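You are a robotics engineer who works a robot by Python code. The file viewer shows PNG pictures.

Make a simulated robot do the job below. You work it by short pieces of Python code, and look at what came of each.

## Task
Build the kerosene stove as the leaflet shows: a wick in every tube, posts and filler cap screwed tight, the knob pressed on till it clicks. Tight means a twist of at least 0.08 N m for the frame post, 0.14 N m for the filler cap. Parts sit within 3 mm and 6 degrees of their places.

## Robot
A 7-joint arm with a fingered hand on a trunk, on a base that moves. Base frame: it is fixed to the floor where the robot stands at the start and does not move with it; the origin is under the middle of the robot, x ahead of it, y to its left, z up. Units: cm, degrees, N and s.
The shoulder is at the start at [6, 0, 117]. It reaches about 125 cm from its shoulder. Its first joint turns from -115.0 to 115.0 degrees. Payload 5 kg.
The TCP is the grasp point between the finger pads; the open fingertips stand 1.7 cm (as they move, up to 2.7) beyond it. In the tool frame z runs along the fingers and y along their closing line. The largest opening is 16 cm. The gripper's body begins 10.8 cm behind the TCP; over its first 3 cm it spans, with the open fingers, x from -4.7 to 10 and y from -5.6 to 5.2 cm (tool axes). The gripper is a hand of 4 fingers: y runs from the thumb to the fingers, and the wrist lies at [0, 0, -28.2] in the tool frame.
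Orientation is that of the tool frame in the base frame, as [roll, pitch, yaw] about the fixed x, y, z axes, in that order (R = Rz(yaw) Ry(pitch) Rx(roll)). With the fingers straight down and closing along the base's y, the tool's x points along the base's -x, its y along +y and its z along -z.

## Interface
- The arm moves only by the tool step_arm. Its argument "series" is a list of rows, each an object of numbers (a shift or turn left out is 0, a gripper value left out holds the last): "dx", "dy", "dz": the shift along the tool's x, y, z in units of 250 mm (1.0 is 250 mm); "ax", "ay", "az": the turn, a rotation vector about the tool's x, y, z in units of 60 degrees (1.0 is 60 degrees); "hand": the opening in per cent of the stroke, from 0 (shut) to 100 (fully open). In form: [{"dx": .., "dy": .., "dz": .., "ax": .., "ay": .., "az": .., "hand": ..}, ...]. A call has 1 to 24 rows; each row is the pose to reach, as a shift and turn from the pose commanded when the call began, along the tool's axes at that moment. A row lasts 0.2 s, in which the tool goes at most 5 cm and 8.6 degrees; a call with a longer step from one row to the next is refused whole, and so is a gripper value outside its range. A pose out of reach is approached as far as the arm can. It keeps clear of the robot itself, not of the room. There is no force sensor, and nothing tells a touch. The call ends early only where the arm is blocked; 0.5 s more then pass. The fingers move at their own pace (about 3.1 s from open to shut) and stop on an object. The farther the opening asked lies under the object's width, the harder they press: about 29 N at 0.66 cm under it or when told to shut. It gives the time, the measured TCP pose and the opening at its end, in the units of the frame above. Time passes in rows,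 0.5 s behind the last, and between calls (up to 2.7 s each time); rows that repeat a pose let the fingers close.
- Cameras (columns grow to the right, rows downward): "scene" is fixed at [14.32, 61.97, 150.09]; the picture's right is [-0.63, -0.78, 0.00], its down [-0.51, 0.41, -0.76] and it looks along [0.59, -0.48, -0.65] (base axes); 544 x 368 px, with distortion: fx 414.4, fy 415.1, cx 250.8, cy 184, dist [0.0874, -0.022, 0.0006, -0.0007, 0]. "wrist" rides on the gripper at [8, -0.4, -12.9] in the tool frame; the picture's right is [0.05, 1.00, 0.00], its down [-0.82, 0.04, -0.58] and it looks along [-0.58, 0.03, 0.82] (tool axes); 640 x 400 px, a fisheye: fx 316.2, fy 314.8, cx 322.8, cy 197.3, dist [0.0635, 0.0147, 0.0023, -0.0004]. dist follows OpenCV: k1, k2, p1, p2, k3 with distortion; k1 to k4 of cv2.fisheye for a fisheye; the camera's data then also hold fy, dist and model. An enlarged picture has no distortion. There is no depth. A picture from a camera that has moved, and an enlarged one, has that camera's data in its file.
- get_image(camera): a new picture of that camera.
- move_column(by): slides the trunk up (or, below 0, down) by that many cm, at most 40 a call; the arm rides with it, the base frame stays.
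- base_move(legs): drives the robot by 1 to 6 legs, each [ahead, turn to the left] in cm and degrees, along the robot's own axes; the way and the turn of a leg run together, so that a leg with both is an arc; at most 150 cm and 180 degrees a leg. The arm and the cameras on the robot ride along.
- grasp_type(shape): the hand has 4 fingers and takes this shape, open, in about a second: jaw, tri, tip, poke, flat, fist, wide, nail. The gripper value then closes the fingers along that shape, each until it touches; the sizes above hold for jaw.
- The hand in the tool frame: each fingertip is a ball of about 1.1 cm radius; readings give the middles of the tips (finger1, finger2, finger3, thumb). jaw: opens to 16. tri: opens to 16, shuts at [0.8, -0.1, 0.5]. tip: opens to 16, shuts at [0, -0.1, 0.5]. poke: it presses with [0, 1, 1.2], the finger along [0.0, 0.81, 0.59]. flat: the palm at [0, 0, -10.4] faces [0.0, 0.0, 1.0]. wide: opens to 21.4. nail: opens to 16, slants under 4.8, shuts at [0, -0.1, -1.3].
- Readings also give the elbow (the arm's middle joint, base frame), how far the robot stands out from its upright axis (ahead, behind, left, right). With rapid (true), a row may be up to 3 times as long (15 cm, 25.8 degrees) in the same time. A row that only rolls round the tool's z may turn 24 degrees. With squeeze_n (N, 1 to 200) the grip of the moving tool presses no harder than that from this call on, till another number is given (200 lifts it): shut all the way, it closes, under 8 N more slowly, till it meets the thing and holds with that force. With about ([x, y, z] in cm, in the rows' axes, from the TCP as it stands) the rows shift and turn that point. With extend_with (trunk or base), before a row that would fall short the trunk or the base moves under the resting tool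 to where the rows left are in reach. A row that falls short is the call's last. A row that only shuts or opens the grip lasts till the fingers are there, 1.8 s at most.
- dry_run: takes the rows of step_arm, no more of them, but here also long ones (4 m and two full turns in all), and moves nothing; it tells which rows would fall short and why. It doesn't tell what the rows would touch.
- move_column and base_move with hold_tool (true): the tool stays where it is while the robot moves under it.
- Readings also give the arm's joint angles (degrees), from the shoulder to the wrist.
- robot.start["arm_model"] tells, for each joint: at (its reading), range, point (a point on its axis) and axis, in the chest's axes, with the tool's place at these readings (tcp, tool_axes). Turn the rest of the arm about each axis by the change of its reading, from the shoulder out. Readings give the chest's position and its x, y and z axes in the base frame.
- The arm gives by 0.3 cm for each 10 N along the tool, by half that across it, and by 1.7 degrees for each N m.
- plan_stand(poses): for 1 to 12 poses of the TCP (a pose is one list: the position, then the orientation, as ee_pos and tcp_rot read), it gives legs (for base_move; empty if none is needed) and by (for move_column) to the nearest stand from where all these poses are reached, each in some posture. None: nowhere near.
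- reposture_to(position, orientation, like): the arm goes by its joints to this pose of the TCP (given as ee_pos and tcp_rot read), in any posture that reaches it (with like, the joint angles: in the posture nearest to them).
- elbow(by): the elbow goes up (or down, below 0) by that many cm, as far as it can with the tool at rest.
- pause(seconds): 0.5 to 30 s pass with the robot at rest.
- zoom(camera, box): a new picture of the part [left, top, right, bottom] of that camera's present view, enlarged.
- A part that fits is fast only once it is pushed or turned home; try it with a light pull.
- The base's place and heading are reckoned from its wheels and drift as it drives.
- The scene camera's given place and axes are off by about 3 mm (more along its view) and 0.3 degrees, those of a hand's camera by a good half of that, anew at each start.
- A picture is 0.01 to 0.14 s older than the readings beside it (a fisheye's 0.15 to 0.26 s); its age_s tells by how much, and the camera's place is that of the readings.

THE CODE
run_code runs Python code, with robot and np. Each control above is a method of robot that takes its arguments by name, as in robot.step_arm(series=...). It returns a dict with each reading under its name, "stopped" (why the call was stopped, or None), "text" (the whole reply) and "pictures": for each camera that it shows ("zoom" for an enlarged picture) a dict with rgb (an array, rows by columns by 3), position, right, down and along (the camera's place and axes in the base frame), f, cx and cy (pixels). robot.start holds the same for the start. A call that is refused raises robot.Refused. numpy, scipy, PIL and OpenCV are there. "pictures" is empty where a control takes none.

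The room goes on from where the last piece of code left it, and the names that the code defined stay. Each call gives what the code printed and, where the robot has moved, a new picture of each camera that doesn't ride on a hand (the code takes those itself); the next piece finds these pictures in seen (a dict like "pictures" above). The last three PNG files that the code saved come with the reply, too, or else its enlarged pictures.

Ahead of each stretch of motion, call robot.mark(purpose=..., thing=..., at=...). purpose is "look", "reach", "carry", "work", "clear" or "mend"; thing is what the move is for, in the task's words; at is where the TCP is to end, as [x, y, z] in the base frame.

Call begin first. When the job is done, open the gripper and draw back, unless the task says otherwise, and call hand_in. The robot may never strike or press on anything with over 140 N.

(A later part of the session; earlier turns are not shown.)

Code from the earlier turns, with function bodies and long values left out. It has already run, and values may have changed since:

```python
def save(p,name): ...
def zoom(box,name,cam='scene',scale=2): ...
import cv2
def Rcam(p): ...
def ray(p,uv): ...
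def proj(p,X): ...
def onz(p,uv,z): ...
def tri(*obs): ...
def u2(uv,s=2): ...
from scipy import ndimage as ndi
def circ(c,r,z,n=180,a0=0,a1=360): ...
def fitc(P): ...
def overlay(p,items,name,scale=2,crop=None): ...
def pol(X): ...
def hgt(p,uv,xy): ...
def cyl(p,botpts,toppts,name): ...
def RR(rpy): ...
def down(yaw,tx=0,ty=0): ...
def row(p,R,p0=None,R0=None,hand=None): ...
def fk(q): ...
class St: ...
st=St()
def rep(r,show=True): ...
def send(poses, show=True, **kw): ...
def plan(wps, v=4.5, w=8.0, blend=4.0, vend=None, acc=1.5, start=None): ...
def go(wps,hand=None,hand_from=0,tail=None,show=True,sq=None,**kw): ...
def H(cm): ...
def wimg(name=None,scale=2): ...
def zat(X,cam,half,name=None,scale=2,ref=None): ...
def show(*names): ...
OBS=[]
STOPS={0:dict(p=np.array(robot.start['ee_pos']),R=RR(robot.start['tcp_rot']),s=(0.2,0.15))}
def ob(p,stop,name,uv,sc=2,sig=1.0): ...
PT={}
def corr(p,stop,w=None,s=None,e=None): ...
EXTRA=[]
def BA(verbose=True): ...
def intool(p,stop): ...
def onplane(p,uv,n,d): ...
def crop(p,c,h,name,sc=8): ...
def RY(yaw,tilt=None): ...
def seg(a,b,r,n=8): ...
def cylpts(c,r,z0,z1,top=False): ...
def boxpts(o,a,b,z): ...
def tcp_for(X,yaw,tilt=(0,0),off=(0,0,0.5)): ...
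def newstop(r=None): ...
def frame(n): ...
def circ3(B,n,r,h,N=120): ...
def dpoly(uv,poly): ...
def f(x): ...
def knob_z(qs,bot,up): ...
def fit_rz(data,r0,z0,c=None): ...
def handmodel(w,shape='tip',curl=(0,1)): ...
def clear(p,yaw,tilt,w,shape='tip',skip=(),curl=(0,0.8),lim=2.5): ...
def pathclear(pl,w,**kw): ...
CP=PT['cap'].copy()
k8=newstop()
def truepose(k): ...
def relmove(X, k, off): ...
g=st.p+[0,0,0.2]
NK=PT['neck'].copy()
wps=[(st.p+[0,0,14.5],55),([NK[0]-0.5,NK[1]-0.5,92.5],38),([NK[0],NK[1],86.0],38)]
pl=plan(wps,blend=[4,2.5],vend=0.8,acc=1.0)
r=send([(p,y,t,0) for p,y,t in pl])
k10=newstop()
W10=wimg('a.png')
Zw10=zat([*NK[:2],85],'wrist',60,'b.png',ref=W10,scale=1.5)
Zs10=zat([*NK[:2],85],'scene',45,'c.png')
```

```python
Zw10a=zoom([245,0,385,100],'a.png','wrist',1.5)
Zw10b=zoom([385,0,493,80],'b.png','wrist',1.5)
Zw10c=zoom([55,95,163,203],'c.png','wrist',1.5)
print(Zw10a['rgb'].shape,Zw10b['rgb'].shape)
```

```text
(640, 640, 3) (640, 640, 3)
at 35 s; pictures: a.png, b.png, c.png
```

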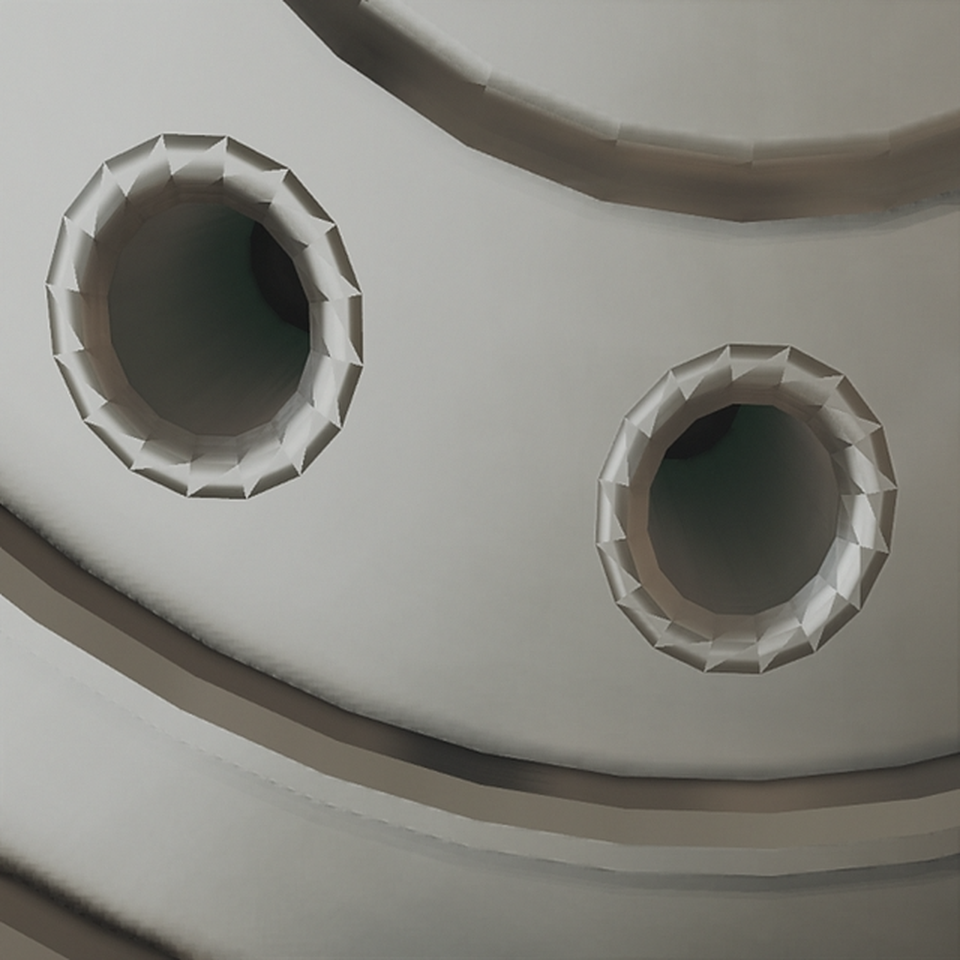

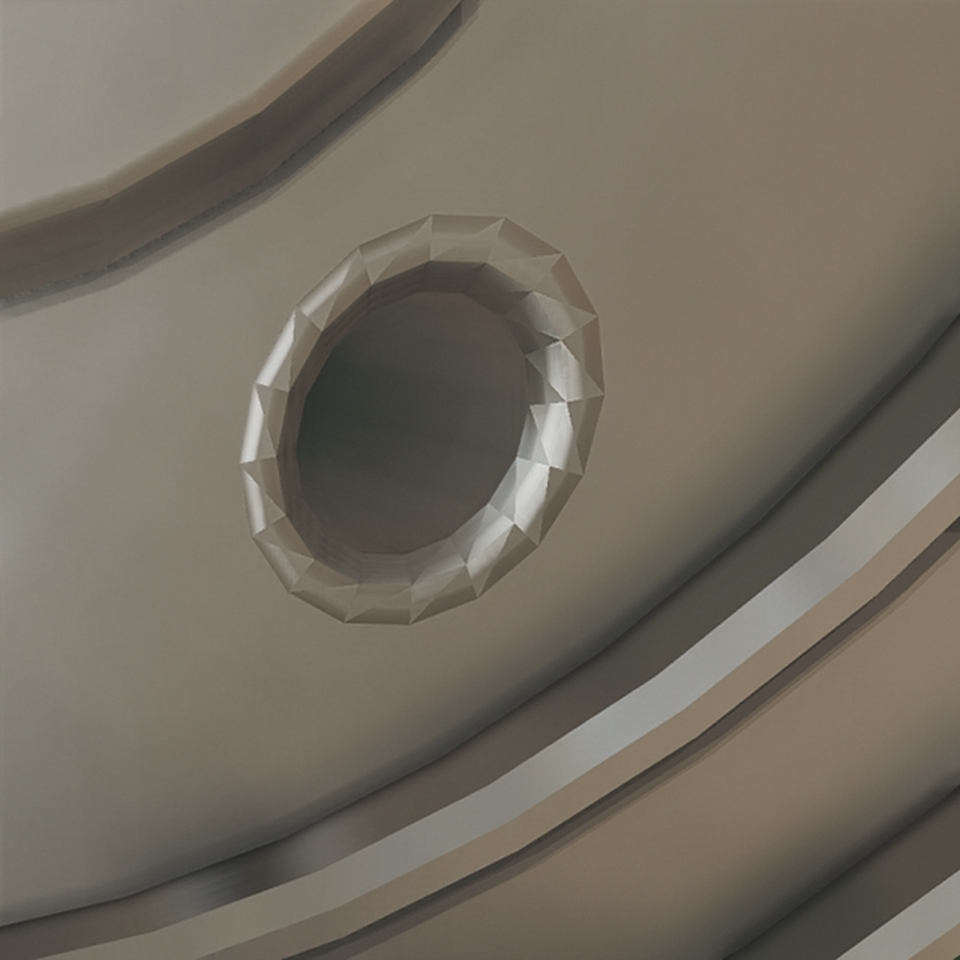

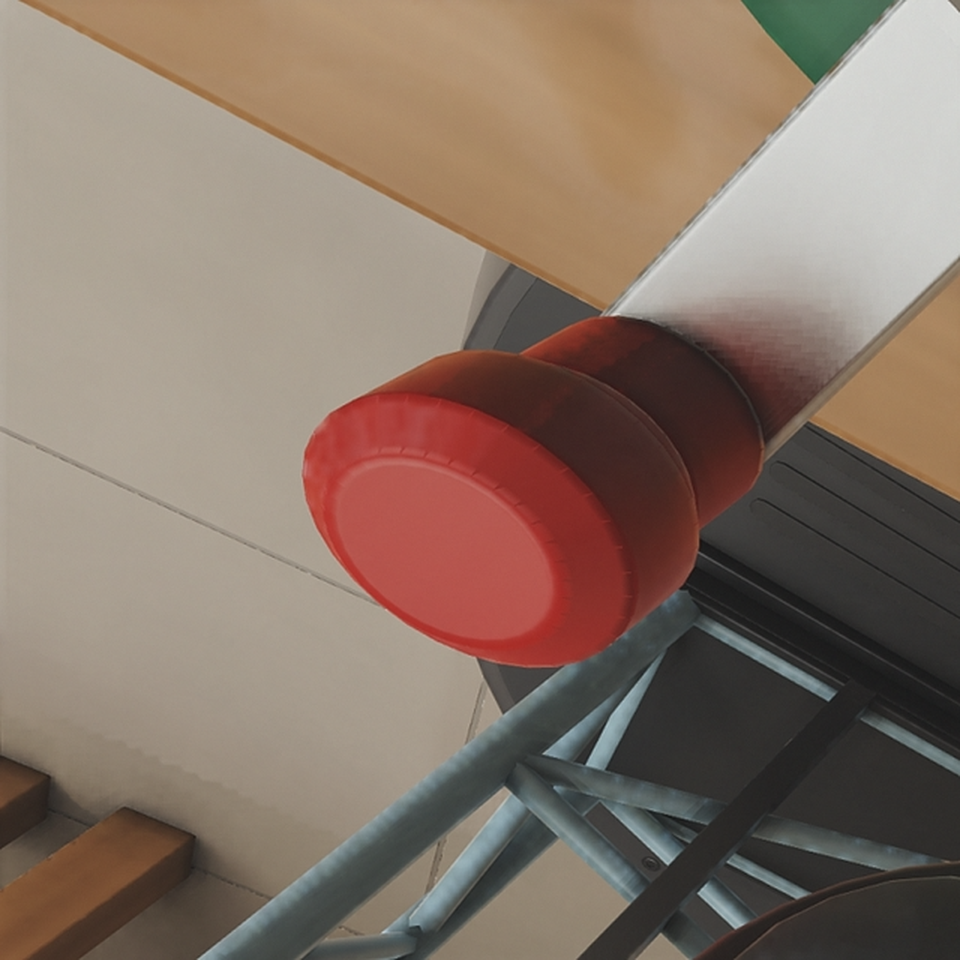

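```python
def cen(p,k,pts,z,sc=1.5):
    q=corr(p,k);cc=fitc(onz(q,u2(pts,sc),z));return cc,proj(q,[*cc[0],z])[0]
for nm,p,pts in (('h5',Zw10a,[(163,134),(228,136),(289,170),(335,224),(362,293),(364,363),(342,427),(302,474),(247,498),(188,496),(131,470),(85,421),(54,357),(46,285),(63,216),(105,163)]),
 ('h6',Zw10a,[(729,344),(790,346),(844,376),(883,425),(897,489),(890,551),(861,608),(816,651),(760,673),(705,671),(654,645),(617,602),(597,542),(598,482),(625,420),(671,370)]),
 ('h7',Zw10b,[(431,214),(505,217),(563,254),(598,316),(605,395),(583,474),(540,543),(481,597),(411,624),(345,623),(291,593),(255,538),(240,463),(256,385),(296,310),(358,248)])):
    cc,uv=cen(p,k10,pts,87.41);print(nm,cc,PT[nm]);OBS.append((p,k10,nm,uv,2.0))
cc,uv=cen(Zw10c,k10,[(334,510),(355,475),(400,464),(460,477),(520,520),(552,575),(545,620),(500,640),(430,625),(365,575)],86.8);print(cc,PT['pin'])
OBS.append((Zw10c,k10,'kt',uv,2.0)); ob(Zs10,'s','kt',(437,643),2,1.5)
EXTRA.append(lambda P:(P['kt'][:2]-P['pin'][:2])/0.04)
BA(); print(PT['neck'],PT['kt'],PT['h5'])
p,R=truepose(k10);q=corr(Zw10,k10)
pts=u2([(305,500),(345,410),(430,353),(525,336),(625,360),(710,425),(750,510),(700,660),(620,715),(525,735),(420,715),(345,660)],1.5)
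for dz in (0.2,0.35,0.5):
    cc=fitc(onz(q,pts,p[2]-dz));print(dz,cc,R.inv().apply(np.r_[cc[0],p[2]-dz]-p),'to neck',PT['neck'][:2]-cc[0])
cc=fitc(onz(q,pts,p[2]-0.35))
overlay(corr(Zs10,'s'),[circ(cc[0],1.55,p[2]-0.45),circ(cc[0],1.55,p[2]-1.9),circ(PT['neck'],1.05,81.45)],'a.png')
```

```text
h5 (array([65.41, -0.59]), np.float64(0.8078886199540305), np.float64(0.0026162372099408837)) [65.28 -0.5  87.41]
h6 (array([66.57, -3.29]), np.float64(0.8062110147860536), np.float64(0.0031112149322970544)) [66.44 -3.23 87.41]
h7 (array([69.1, -4.8]), np.float64(0.8082306284932061), np.float64(0.0038514324293487316)) [68.98 -4.76 87.41]
(array([55.56,  3.11]), np.float64(0.7226037367274263), np.float64(0.008054322258889983)) [55.22  3.31 85.01]
cost 35.601824118865444 n 160 
w [ 0.24 -0.15 -0.02  0.06  0.3   0.01] [0.04 0.05 0.14 0.08 0.09 0.09] 
s [-0.13  0.55 -0.1   0.01 -0.05 -0.13] [0.16 0.14 0.19 0.08 0.1  0.08]
0 [ 0.03  0.1  -0.07  0.01  0.01  0.04]
1 [ 0.1  -0.11 -0.   -0.08 -0.01  0.01]
2 [-0.05 -0.02 -0.01 -0.01 -0.03  0.01]
3 [-0.03 -0.01 -0.01 -0.    0.    0.02]
4 [ 0.02 -0.04 -0.01  0.01  0.02 -0.05]
5 [-0.05  0.09 -0.09  0.1   0.06 -0.01]
7 [ 0.06 -0.    0.07  0.02 -0.01  0.06]
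10 [-0.05  0.04  0.06  0.02 -0.   -0.06]
big [('lv1', 5, array([ 2.8, -1.6]))]
[60.8  -6.7  83.12] [55.28  3.25 86.64] [65.32 -0.54 87.38]
0.2 (array([61.07, -6.45]), np.float64(1.4151545216855312), np.float64(0.019220067238869046)) [ 0.31 -0.1   0.2 ] to neck [-0.28 -0.24]
0.35 (array([61.  , -6.51]), np.float64(1.4316658530486335), np.float64(0.019444317590442996)) [ 0.22 -0.09  0.35] to neck [-0.21 -0.18]
0.5 (array([60.93, -6.57]), np.float64(1.448177184414176), np.float64(0.019668567942010478)) [ 0.13 -0.09  0.5 ] to neck [-0.14 -0.12]
at 35 s; pictures: a.png
```

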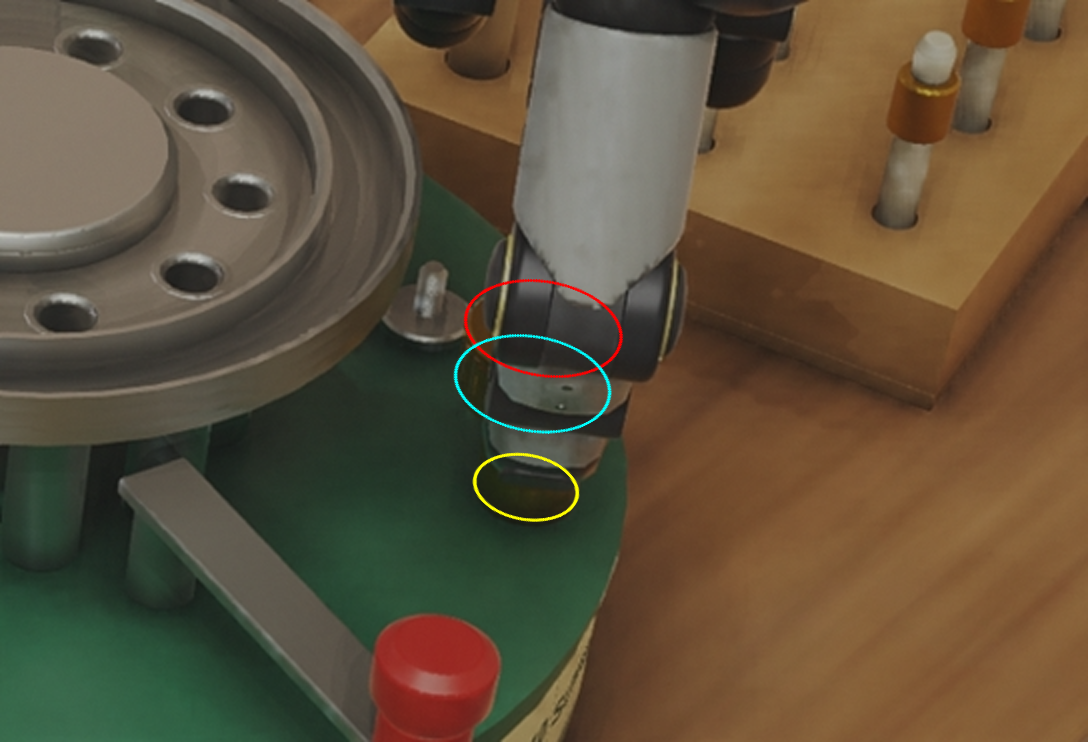

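```python
g=st.p+[-0.18,-0.15,0]
print(pathclear([(g+[0,0,-2.2],y,(0,0)) for y in (43,38,30,20,10,5)],2.7))
r=go([(g+[0,0,-0.6],40),(g+[0,0,-1.9],42)],v=0.45,acc=0.45,blend=0.2)
print(r['fingertips'])
k11=newstop(); Zw11=zat([*NK[:2],83.6],'wrist',60,'b.png',scale=1.5); Zs11=zat([*NK[:2],85],'scene',45,'c.png')
```

```text
{'plate': 0.28, 'platefloor': 0.72, 'tank': 0.6, 'studs': 2.01}
t 36.8 pos [60.67, -7.02, 84.2] err [ 0.09 -0.21  0.1 ] roterr [-0.07  0.07 -0.  ] w 2.78 q [8.6, 33.2, -0.1, 134.1, -0.1, 12.7, 39.4]  
[[2.93, 10.66, 0.03], [0.01, 2.24, 0.62], [-3.0, 10.0, 0.16], [0.03, -2.69, 0.45]]
at 37 s; pictures: scene, b.png, c.png
```

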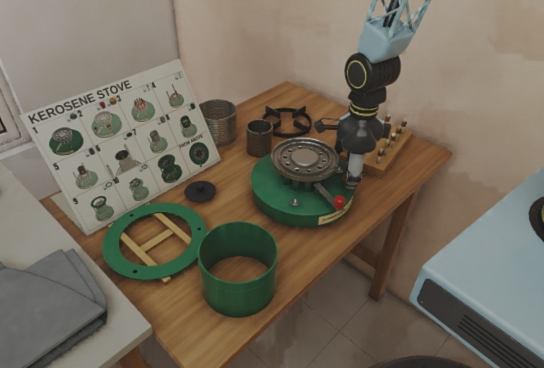

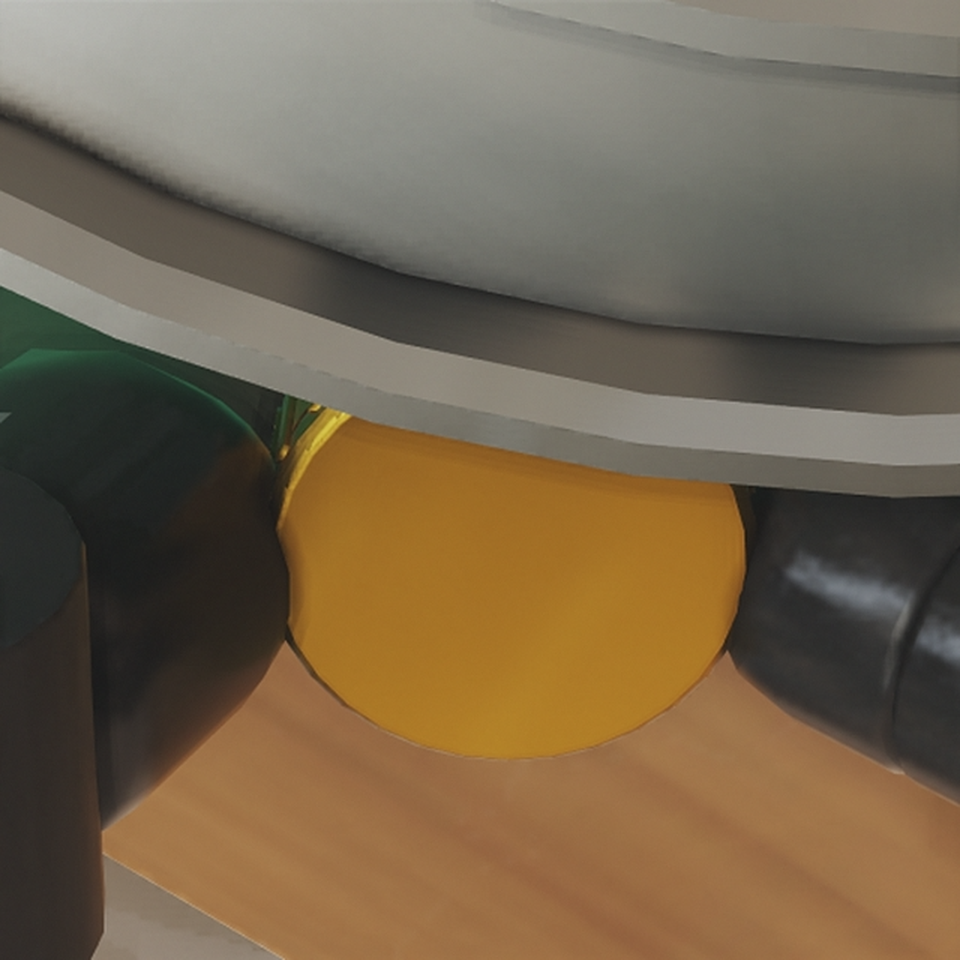

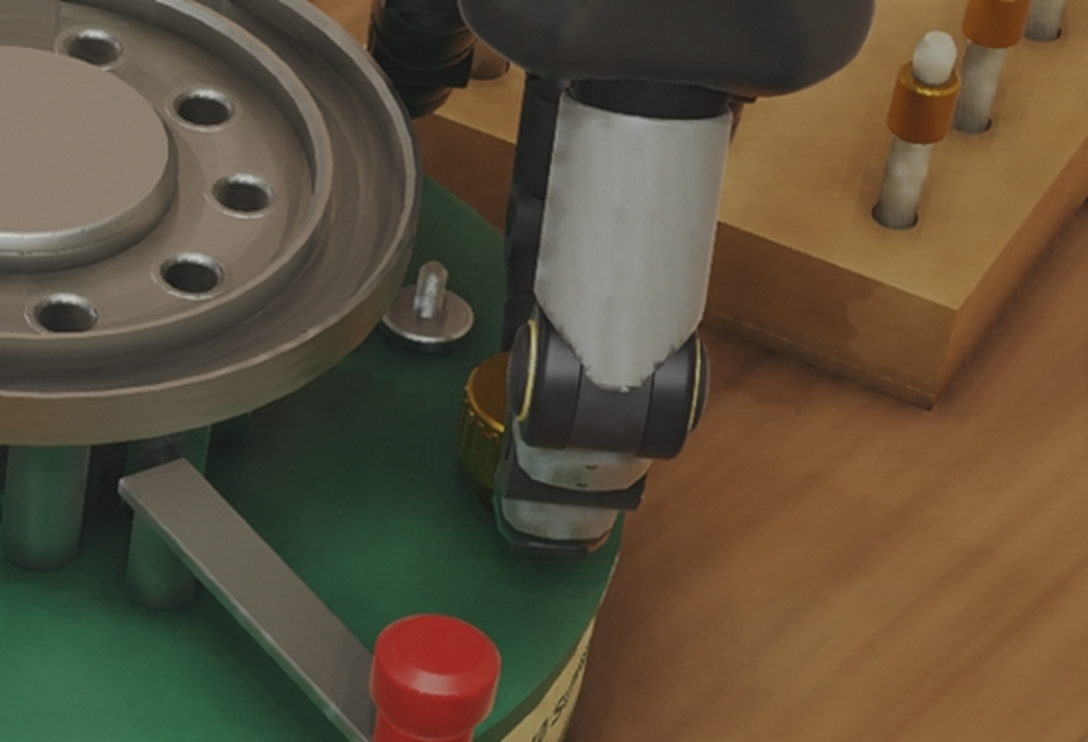

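```python
robot.mark(purpose='work',thing='filler cap',at=[NK[0],NK[1],83.8])
off=np.array([0.2,-0.09,0.5]); AX=st.p+st.R.apply(off); print(AX)
ys=np.linspace(42,7,5)[1:]; dz=[-0.2,-0.3,-0.35,-0.4]
poses=[(tcp_for(AX+[0,0,-0.15],42,(0,0),off),42,(0,0),0)]+[(tcp_for(AX+[0,0,d],y,(0,0),off),y,(0,0),0) for y,d in zip(ys,dz)]
print(pathclear([q[:3] for q in poses],2.7))
r=send(poses)
print(r['fingertips'])
k12=newstop(); Zw12=zat([*NK[:2],83.6],'wrist',60,'b.png',scale=1.5); Zs12=zat([*NK[:2],85],'scene',45,'c.png')
```

```text
[60.67 -6.61 83.6 ]
{'plate': 0.54, 'platefloor': 0.96, 'tank': 0.51, 'studs': 2.11}
t 38.2 pos [60.56, -6.8, 83.76] err [ 0.08 -0.08  0.06] roterr [ 0.21 -0.08 -0.1 ] w 2.78 q [3.6, 33.8, -5.7, 134.4, 15.9, 12.4, 59.1]  
[[2.93, 10.66, 0.03], [0.01, 2.24, 0.62], [-3.0, 10.0, 0.16], [0.03, -2.69, 0.45]]
at 38 s; pictures: scene, b.png, c.png
```

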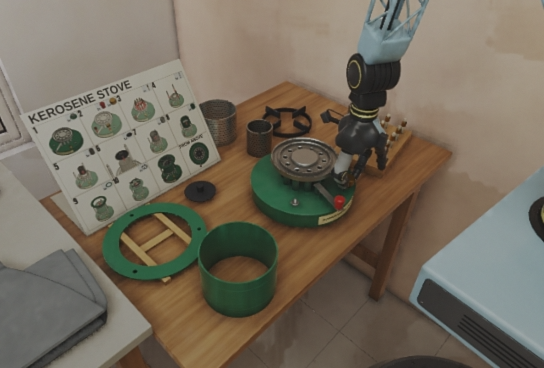

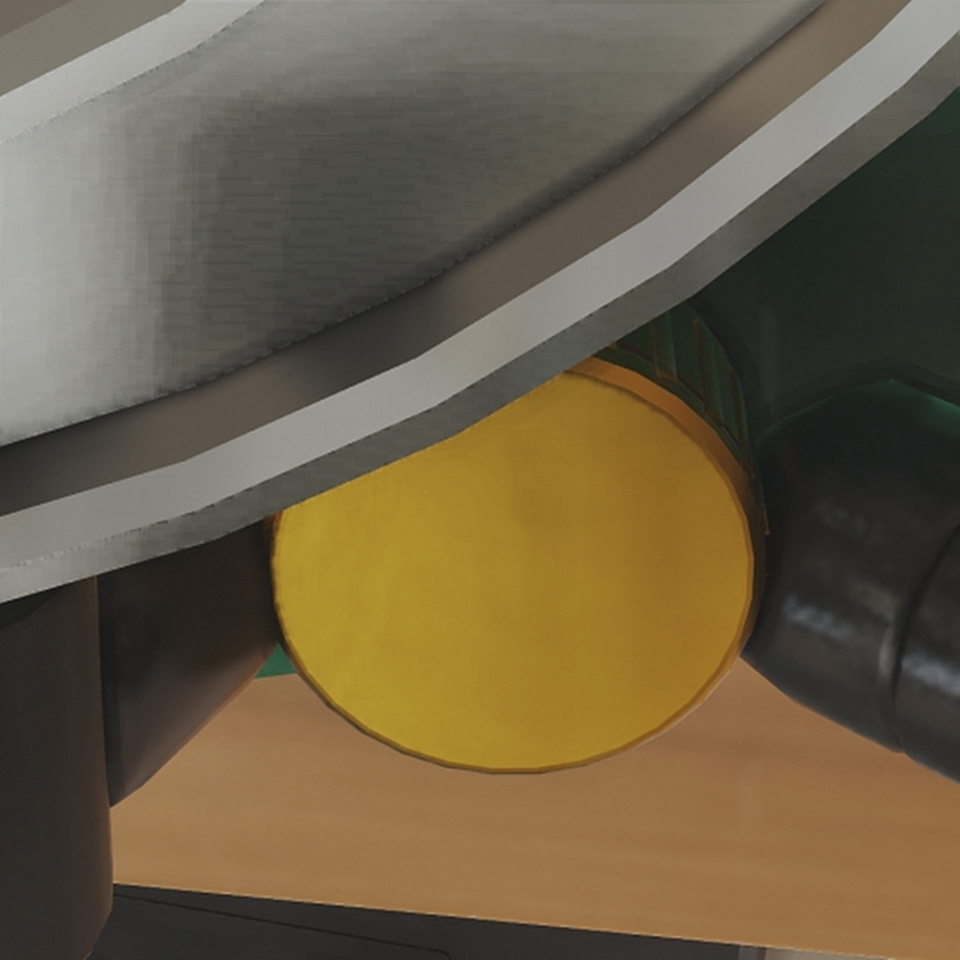

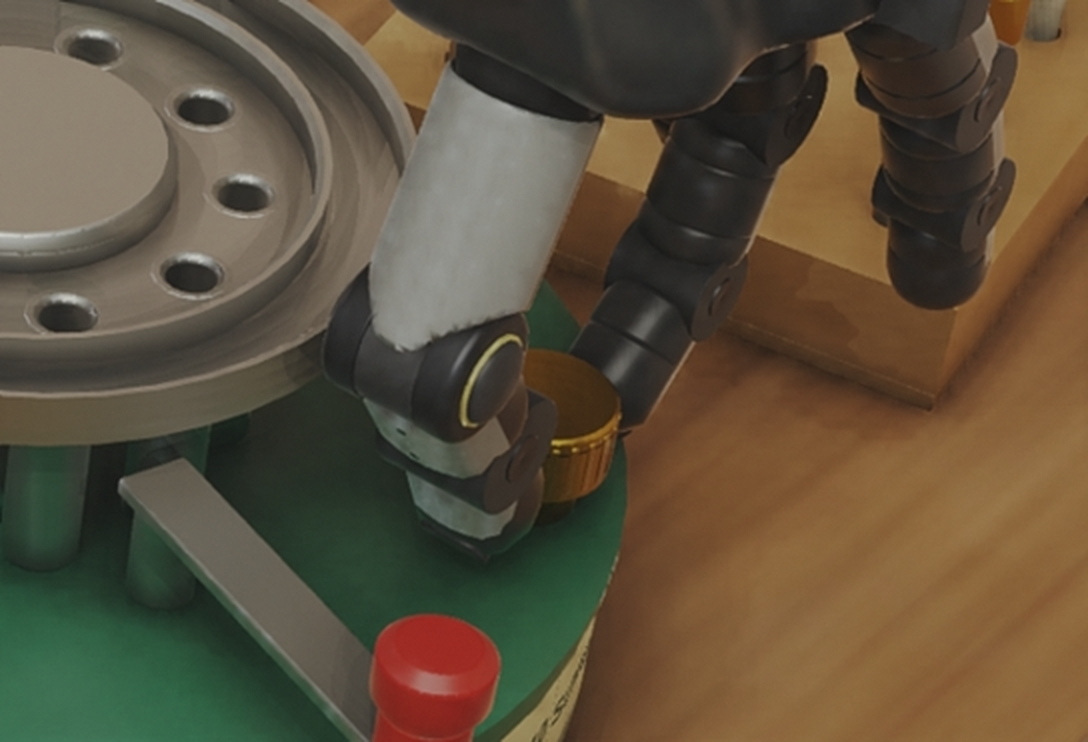

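```python
def axpose(A,y,t,h,off=(0,0,0.5)): return (tcp_for(A,y,t,off),y,np.array(t,float),h)
AXC=np.array([60.69,-6.62,83.05])
for a in (25,30,35):
    for y in (-20,-15,-10,-5,55,60,65): print(a,y,clear(tcp_for(AXC,y,(a,0)),y,(a,0),4.2,lim=1.0),clear(tcp_for(AXC,y,(a,0)),y,(a,0),2.8,lim=0.6))
def dry(poses):
    rows=[];prev=np.zeros(3)
    for p,y,t,*_ in poses:
        R=RY(y,t); d=st.R.inv().apply(np.array(p,float)-st.p)/25; a=(st.R.inv()*R).as_rotvec(degrees=True); na=np.linalg.norm(a)
        if na>1e-6: a=min([a*(1+m*360/na) for m in (-2,-1,0,1,2)],key=lambda v:np.linalg.norm(v-prev))
        prev=a;a=a/60
        rows.append(dict(dx=float(d[0]),dy=float(d[1]),dz=float(d[2]),ax=float(a[0]),ay=float(a[1]),az=float(a[2])))
    return robot.dry_run(series=rows)['text'].split('fingertips')[0]
print(dry([axpose(AXC,y,(a,0),0) for y,a in ((20,12),(35,24),(48,30),(60,30),(40,30),(20,30),(0,30),(-12,30))]))
```

```text
25 -20 {'plate': -0.41, 'platefloor': 0.04, 'tank': 0.35} {'plate': -0.25, 'platefloor': 0.18, 'tank': 0.34}
25 -15 {'plate': 0.04, 'platefloor': 0.52, 'tank': 0.35} {'plate': 0.19, 'tank': 0.35}
25 -10 {'plate': 0.5, 'platefloor': 0.99, 'tank': 0.34} {'tank': 0.35}
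25 -5 {'plate': 0.94, 'tank': 0.35} {'tank': 0.36}
25 55 {'tank': 0.38} {'tank': 0.35}
25 60 {'plate': 0.3, 'platefloor': 0.69, 'tank': 0.3, 'studs': 0.93} {'plate': 0.3, 'tank': 0.3}
25 65 {'plate': -0.4, 'platefloor': -0.03, 'tank': -0.07, 'studs': 0.82} {'plate': -0.4, 'platefloor': -0.03, 'tank': -0.07}
30 -20 {'plate': -0.1, 'platefloor': 0.38, 'tank': 0.34} {'plate': 0.05, 'platefloor': 0.51, 'tank': 0.34}
30 -15 {'plate': 0.36, 'platefloor': 0.87, 'tank': 0.35} {'plate': 0.5, 'tank': 0.35}
30 -10 {'plate': 0.82, 'tank': 0.34} {'tank': 0.34}
30 -5 {'tank': 0.34} {'tank': 0.35}
30 55 {'tank': 0.39} {'tank': 0.35}
30 60 {'plate': 0.64, 'tank': 0.06, 'studs': 0.94} {'tank': 0.06}
30 65 {'plate': -0.1, 'platefloor': 0.35, 'tank': -0.34, 'studs': 0.82} {'plate': -0.1, 'platefloor': 0.35, 'tank': -0.34}
35 -20 {'plate': 0.23, 'platefloor': 0.73, 'tank': 0.34} {'plate': 0.36, 'tank': 0.33}
35 -15 {'plate': 0.68, 'tank': 0.34} {'tank': 0.34}
35 -10 {'tank': 0.33} {'tank': 0.34}
35 -5 {'tank': 0.34} {'tank': 0.35}
35 55 {'tank': 0.39} {'tank': 0.34}
35 60 {'plate': 0.89, 'tank': -0.17, 'studs': 0.95} {'tank': -0.17}
35 65 {'plate': 0.12, 'platefloor': 0.65, 'tank': -0.59, 'studs': 0.81} {'plate': 0.12, 'tank': -0.59}
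would fall short: row 6, 7, 8 (row 6: joint 4 at its end (1 is at the shoulder); short by 0.2 cm and 7.0 degrees; the last pose is in reach with the trunk moved by 10.0 cm; with extend_with the robot looks for a place from which the rows are in reach)
at 38 s; pictures: scene
```

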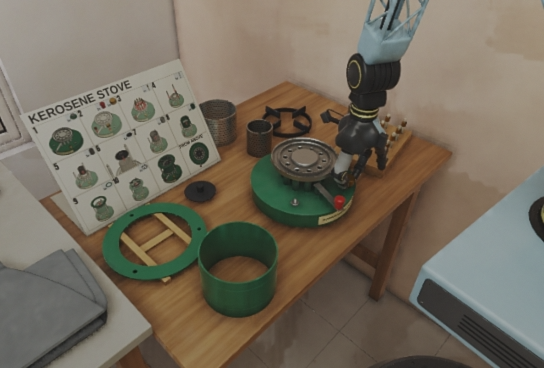

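```python
for a in (18,20,22):
    print(a,dry([axpose(AXC,y,(aa,0),0) for y,aa in ((20,a*0.4),(35,a*0.8),(48,a),(57,a),(40,a),(20,a),(0,a),(-8,a))])[:200])
    for y in (-10,-7,55,58): print(a,y,clear(tcp_for(AXC,y,(a,0)),y,(a,0),4.0,lim=1.0,skip=('tank','platefloor')))
print(dry([axpose(AXC,y,(a,0),0) for y,a in ((20,12),(35,24),(48,30),(60,30),(52,27),(43,24),(35,21),(20,19),(0,19),(-8,19))])[:200])
```

```text
18 every row is in reach

18 -10 {'plate': 0.08}
18 -7 {'plate': 0.34}
18 55 {'plate': 0.54}
18 58 {'plate': 0.11}
20 every row is in reach

20 -10 {'plate': 0.2}
20 -7 {'plate': 0.47}
20 55 {'plate': 0.68}
20 58 {'plate': 0.26}
22 would fall short: row 7, 8 (row 7: joint 4 at its end (1 is at the shoulder); short by 0.2 cm and 6.0 degrees; the last pose is in reach with the trunk moved by 5.0 cm; with extend_with the robot look
22 -10 {'plate': 0.32}
22 -7 {'plate': 0.59}
22 55 {'plate': 0.81}
22 58 {'plate': 0.38}
every row is in reach
at 38 s; pictures: scene
```

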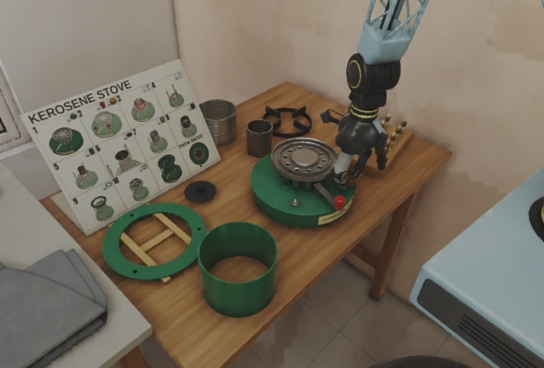

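```python
def capstroke(z,sq=10,y1=57.5,y0=-9.5,a=19):
    A=np.array([AXC[0],AXC[1],z]); o=H(4.1)
    ya,aa=st.yaw,st.tilt[0]
    n=int(np.ceil(np.hypot(y1-ya,a-aa)/8.3))
    poses=[(st.p,st.yaw,st.tilt,o)]
    A0=st.p+st.R.apply([0,0,0.5])
    for i in range(1,n+1):
        t=i/n; poses.append(axpose(A0+(A-A0)*min(1,3*t),ya+(y1-ya)*t,(aa+(a-aa)*t,0),o))
    poses.append(axpose(A,y1,(a,0),0))
    m=int(np.ceil((y1-y0)/8.5))
    for i in range(1,m+1): poses.append(axpose(A+[0,0,-0.05*i/m],y1+(y0-y1)*i/m,(a,0),0))
    return send(poses,squeeze_n=sq)
r=capstroke(83.1)
print(r['fingertips'])
CAPS=[]
def caplook():
    zw=zat([*NK[:2],83.4],'wrist',60,'b.png',scale=1.5); zs=zat([*NK[:2],85],'scene',45,'c.png'); CAPS.append((zw,zs,newstop()))
caplook()
```

```text
t 44.1 pos [60.48, -6.6, 83.54] err [-0.05 -0.01  0.02] roterr [ 0.11  0.08 -0.27] w 2.78 q [27.5, 35.6, 20.7, 145.9, 30.9, -21.8, 56.5]  
[[2.96, 9.56, 0.44], [-0.06, 2.37, 0.57], [-3.04, 9.54, 0.37], [-0.03, -2.58, 0.37]]
at 44 s; pictures: scene, b.png, c.png
```

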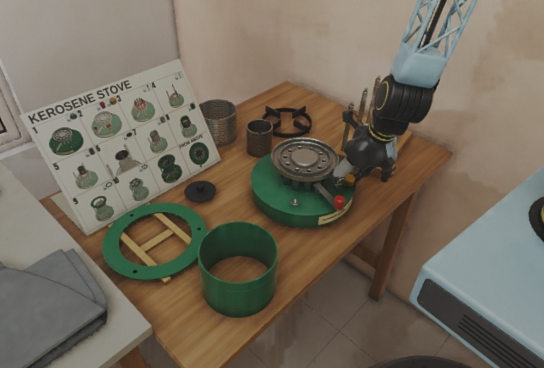

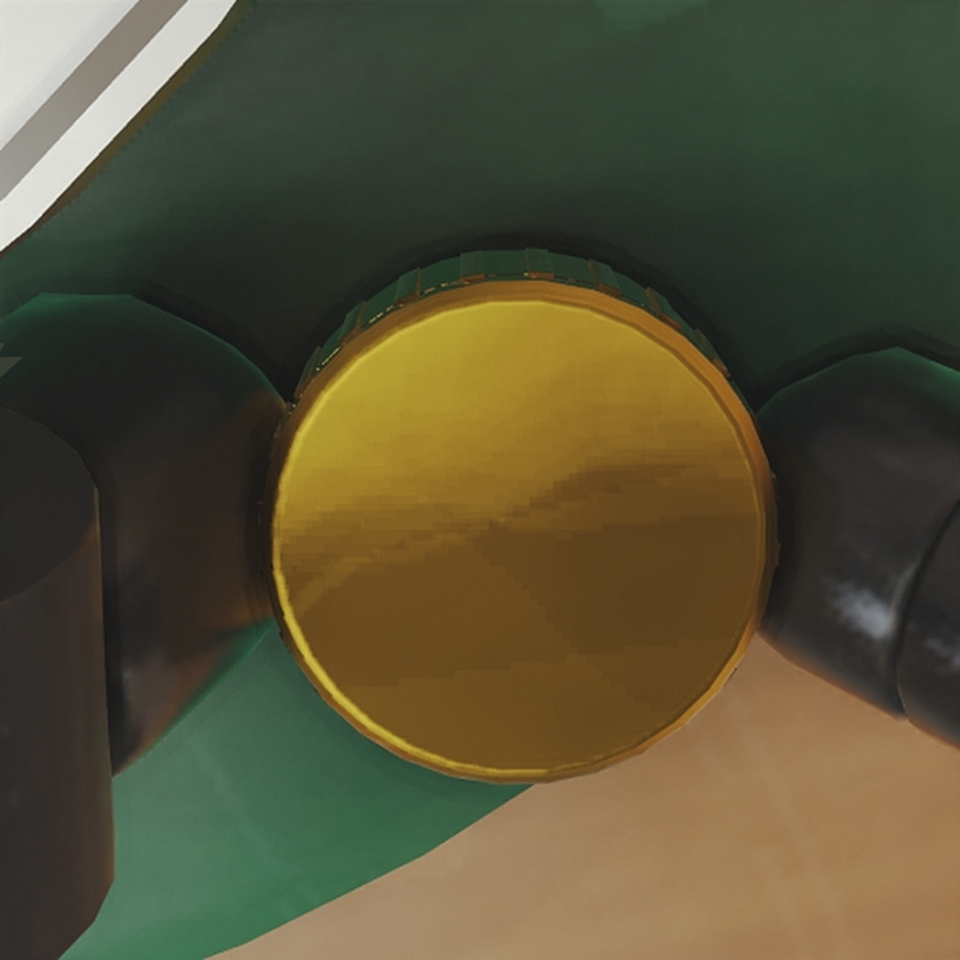

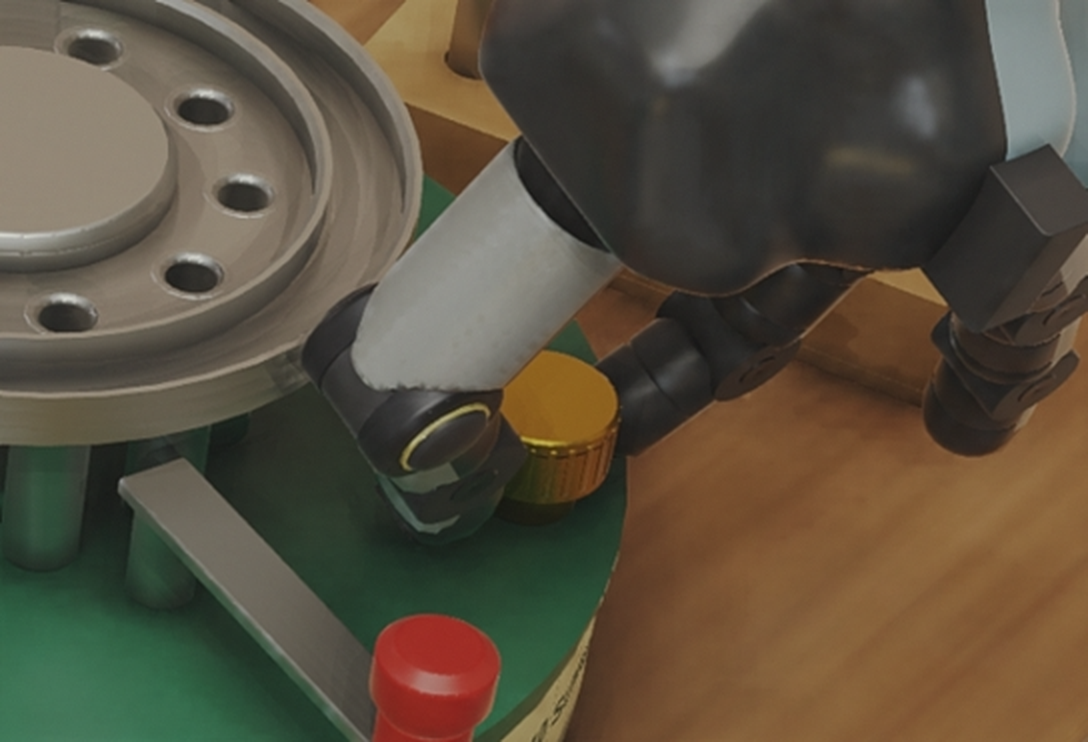

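```python
def gray(p): return cv2.cvtColor(np.ascontiguousarray(p['rgb']),cv2.COLOR_RGB2GRAY).astype(np.float32)
def shift(pa,pb,box,m=12):
    A=gray(pa);B=gray(pb);x0,y0,x1,y1=box
    T=A[y0:y1,x0:x1];Sx=B[max(0,y0-m):y1+m,max(0,x0-m):x1+m];R=cv2.matchTemplate(Sx,T,cv2.TM_CCOEFF_NORMED);j,i=np.unravel_index(R.argmax(),R.shape)
    def sub(a,b,c): return 0.5*(a-c)/(a-2*b+c)
    dx=sub(*R[j,i-1:i+2]) if 0<i<R.shape[1]-1 else 0; dy=sub(*R[j-1:j+2,i]) if 0<j<R.shape[0]-1 else 0
    return np.array([i+dx-(x0-max(0,x0-m)),j+dy-(y0-max(0,y0-m))]),round(float(R.max()),2)
def samp(p,q,X): 
    uv=proj(q,X); im=p['rgb'].astype(float)
    return np.stack([ndi.map_coordinates(im[...,c],[uv[:,1],uv[:,0]],order=1) for c in range(3)],-1)
def capstate(zs):
    q=corr(zs,'s'); c=PT['neck'][:2]; 
    # bright upper chamfer line on the side facing the camera
    ang=np.radians(np.linspace(135,175,30)); zz=np.arange(82.8,84.3,0.01)
    prof=np.array([samp(zs,q,np.c_[c[0]+1.48*np.cos(ang),c[1]+1.48*np.sin(ang),np.full(30,z)]).mean(0)[1] for z in zz]); zt=zz[ndi.gaussian_filter1d(prof,3).argmax()]
    ang=np.radians(np.arange(125,185,0.5)); pr=np.mean([samp(zs,q,np.c_[c[0]+1.56*np.cos(ang),c[1]+1.56*np.sin(ang),np.full(len(ang),zt-d)])[:,0] for d in (0.45,0.55,0.65,0.75,0.85)],0)
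    pr-=ndi.gaussian_filter1d(pr,15); F=(pr*np.exp(-24j*ang)).sum()
    return round(zt,2),'ridge phase',round(np.degrees(np.angle(F))/24,1),round(abs(F)/len(ang),1)
r=capstroke(83.05); caplook()
for zw,zs,k in CAPS: print(capstate(zs),shift(Zs10,zs,(20,100,130,180)),shift(Zs10,zs,(180,300,255,355)))
```

```text
t 50.5 pos [60.43, -6.57, 83.51] err [-0.1   0.02  0.04] roterr [ 0.39  0.04 -0.07] w 2.67 q [28.4, 35.8, 21.4, 145.9, 30.3, -21.8, 56.4]  
(np.float64(83.9), 'ridge phase', np.float64(5.1), np.float64(0.7)) (array([-0.04, -0.05]), 0.99) (array([0.06, 0.11]), 0.95)
(np.float64(83.87), 'ridge phase', np.float64(-5.0), np.float64(0.9)) (array([-0.04, -0.05]), 0.99) (array([0.06, 0.12]), 0.94)
at 50 s; pictures: scene, b.png, c.png
```

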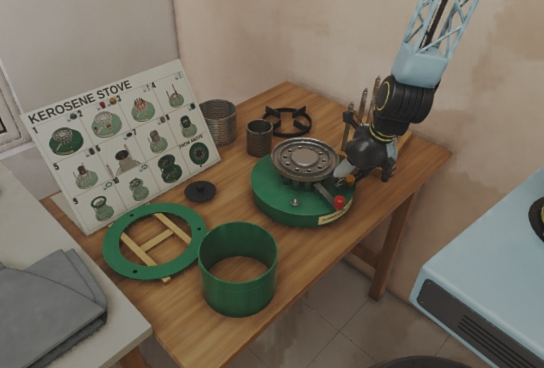

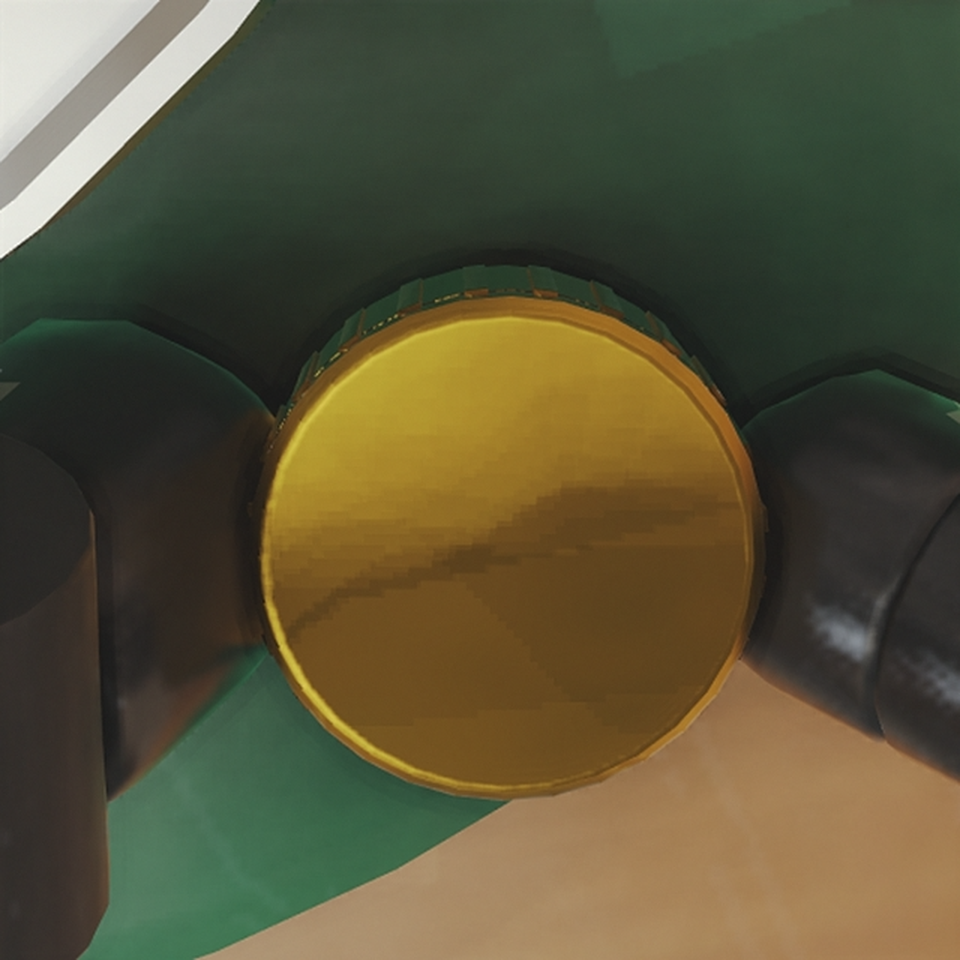

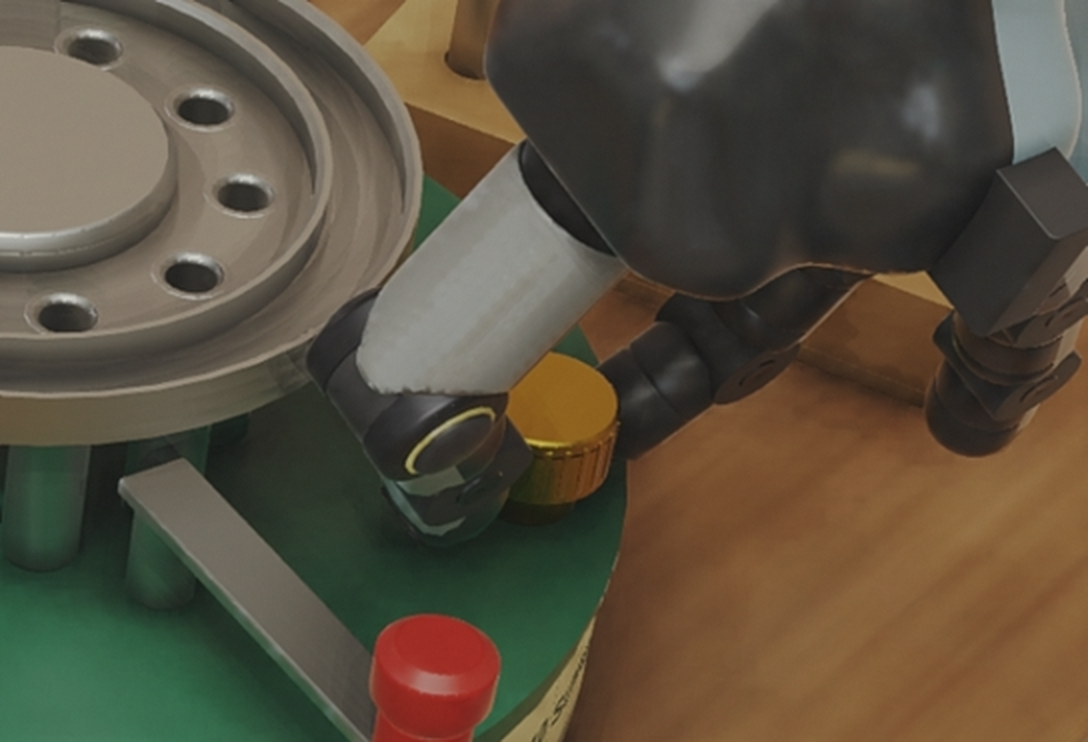

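```python
def capedge(zs):
    # sub-pixel height of the cap's top far edge against the green tank, in px
    im=zs['rgb'].astype(float); d=im[...,0]-im[...,1]
    out=[]
    for x in range(282,297):
        col=d[170:195,x]; th=(col[:3].mean()+col[-3:].mean())/2; i=np.argmax(col>th)
        out.append(170+i-1+(th-col[i-1])/(col[i]-col[i-1]))
    return round(float(np.mean(out)),2)
for z in (83.0,82.97):
    r=capstroke(z); caplook()
for zw,zs,k in CAPS: print(capedge(zs),capstate(zs),shift(Zs10,zs,(20,100,130,180)),shift(Zs10,zs,(180,300,255,355)))
```

```text
t 56.9 pos [60.37, -6.57, 83.46] err [-0.16  0.02  0.04] roterr [0.35 0.35 0.1 ] w 2.65 q [28.0, 35.7, 21.1, 145.9, 30.6, -21.5, 56.1]  
t 63.0 pos [60.51, -6.62, 83.42] err [-0.02 -0.03  0.03] roterr [ 0.44  0.33 -0.07] w 2.67 q [27.1, 35.6, 20.0, 145.8, 29.1, -21.2, 57.9]  
179.62 (np.float64(83.9), 'ridge phase', np.float64(5.1), np.float64(0.7)) (array([-0.04, -0.05]), 0.99) (array([0.06, 0.11]), 0.95)
180.15 (np.float64(83.87), 'ridge phase', np.float64(-5.0), np.float64(0.9)) (array([-0.04, -0.05]), 0.99) (array([0.06, 0.12]), 0.94)
180.74 (np.float64(83.85), 'ridge phase', np.float64(-0.0), np.float64(2.1)) (array([-0.04, -0.05]), 0.99) (array([0.06, 0.12]), 0.94)
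181.31 (np.float64(83.82), 'ridge phase', np.float64(6.9), np.float64(0.6)) (array([-0.04, -0.06]), 0.99) (array([0.07, 0.1 ]), 0.95)
at 63 s; pictures: scene, b.png, c.png
```

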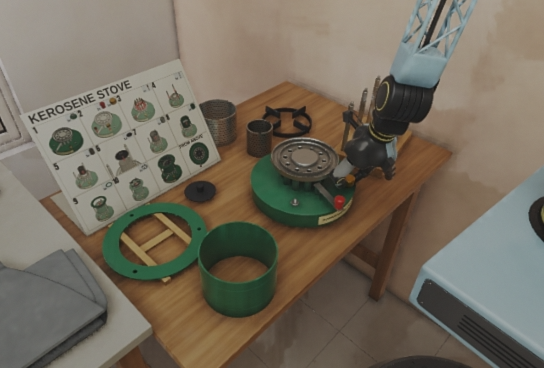

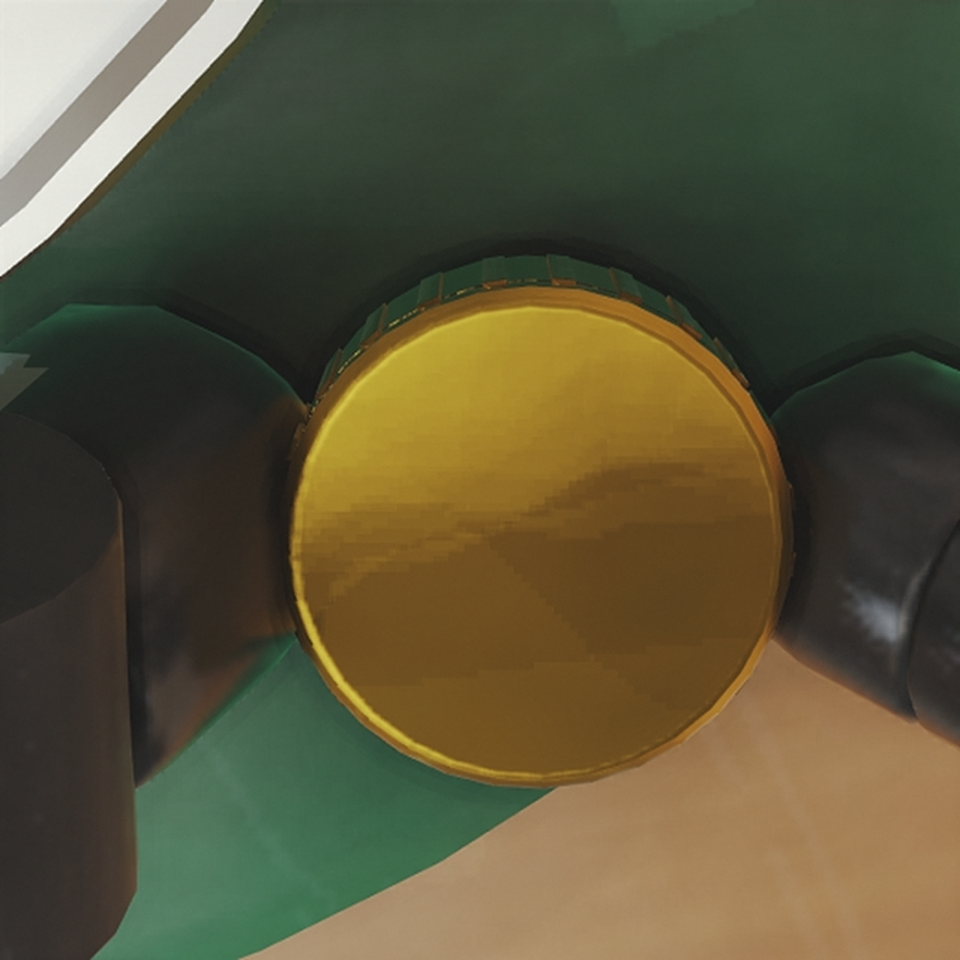

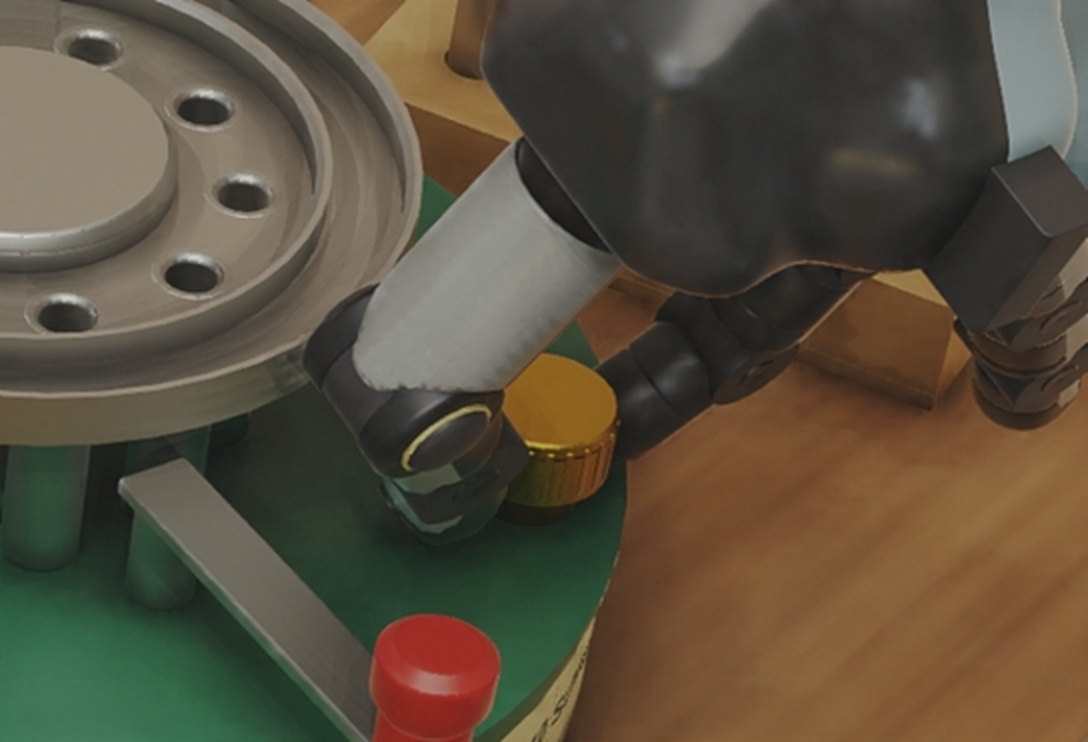

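```python
z=82.97
for i in range(4):
    z=max(82.9,z-0.03); r=capstroke(z); caplook()
    d=capedge(CAPS[-1][1])-capedge(CAPS[-2][1]); sh=shift(Zs10,CAPS[-1][1],(20,100,130,180)); print(round(d,2),capstate(CAPS[-1][1]),sh,shift(Zs10,CAPS[-1][1],(180,300,255,355)))
    if d<0.42 or np.abs(sh[0]).max()>1: break
```

```text
t 68.8 pos [60.32, -6.43, 83.48] err [-0.21  0.16  0.12] roterr [ 0.65 -0.11  0.33] w 2.7 q [27.9, 35.8, 20.7, 146.1, 28.6, -21.9, 57.9]  
0.75 (np.float64(83.81), 'ridge phase', np.float64(1.9), np.float64(1.6)) (array([-0.05, -0.06]), 0.99) (array([0.07, 0.13]), 0.94)
t 75.1 pos [60.35, -6.5, 83.48] err [-0.18  0.09  0.15] roterr [ 0.48  0.02 -0.04] w 2.66 q [26.5, 35.4, 19.4, 145.9, 27.9, -21.2, 59.3]  
0.23 (np.float64(83.77), 'ridge phase', np.float64(2.5), np.float64(1.7)) (array([-0.04, -0.07]), 0.99) (array([0.08, 0.11]), 0.94)
at 75 s; pictures: scene, b.png, c.png
```

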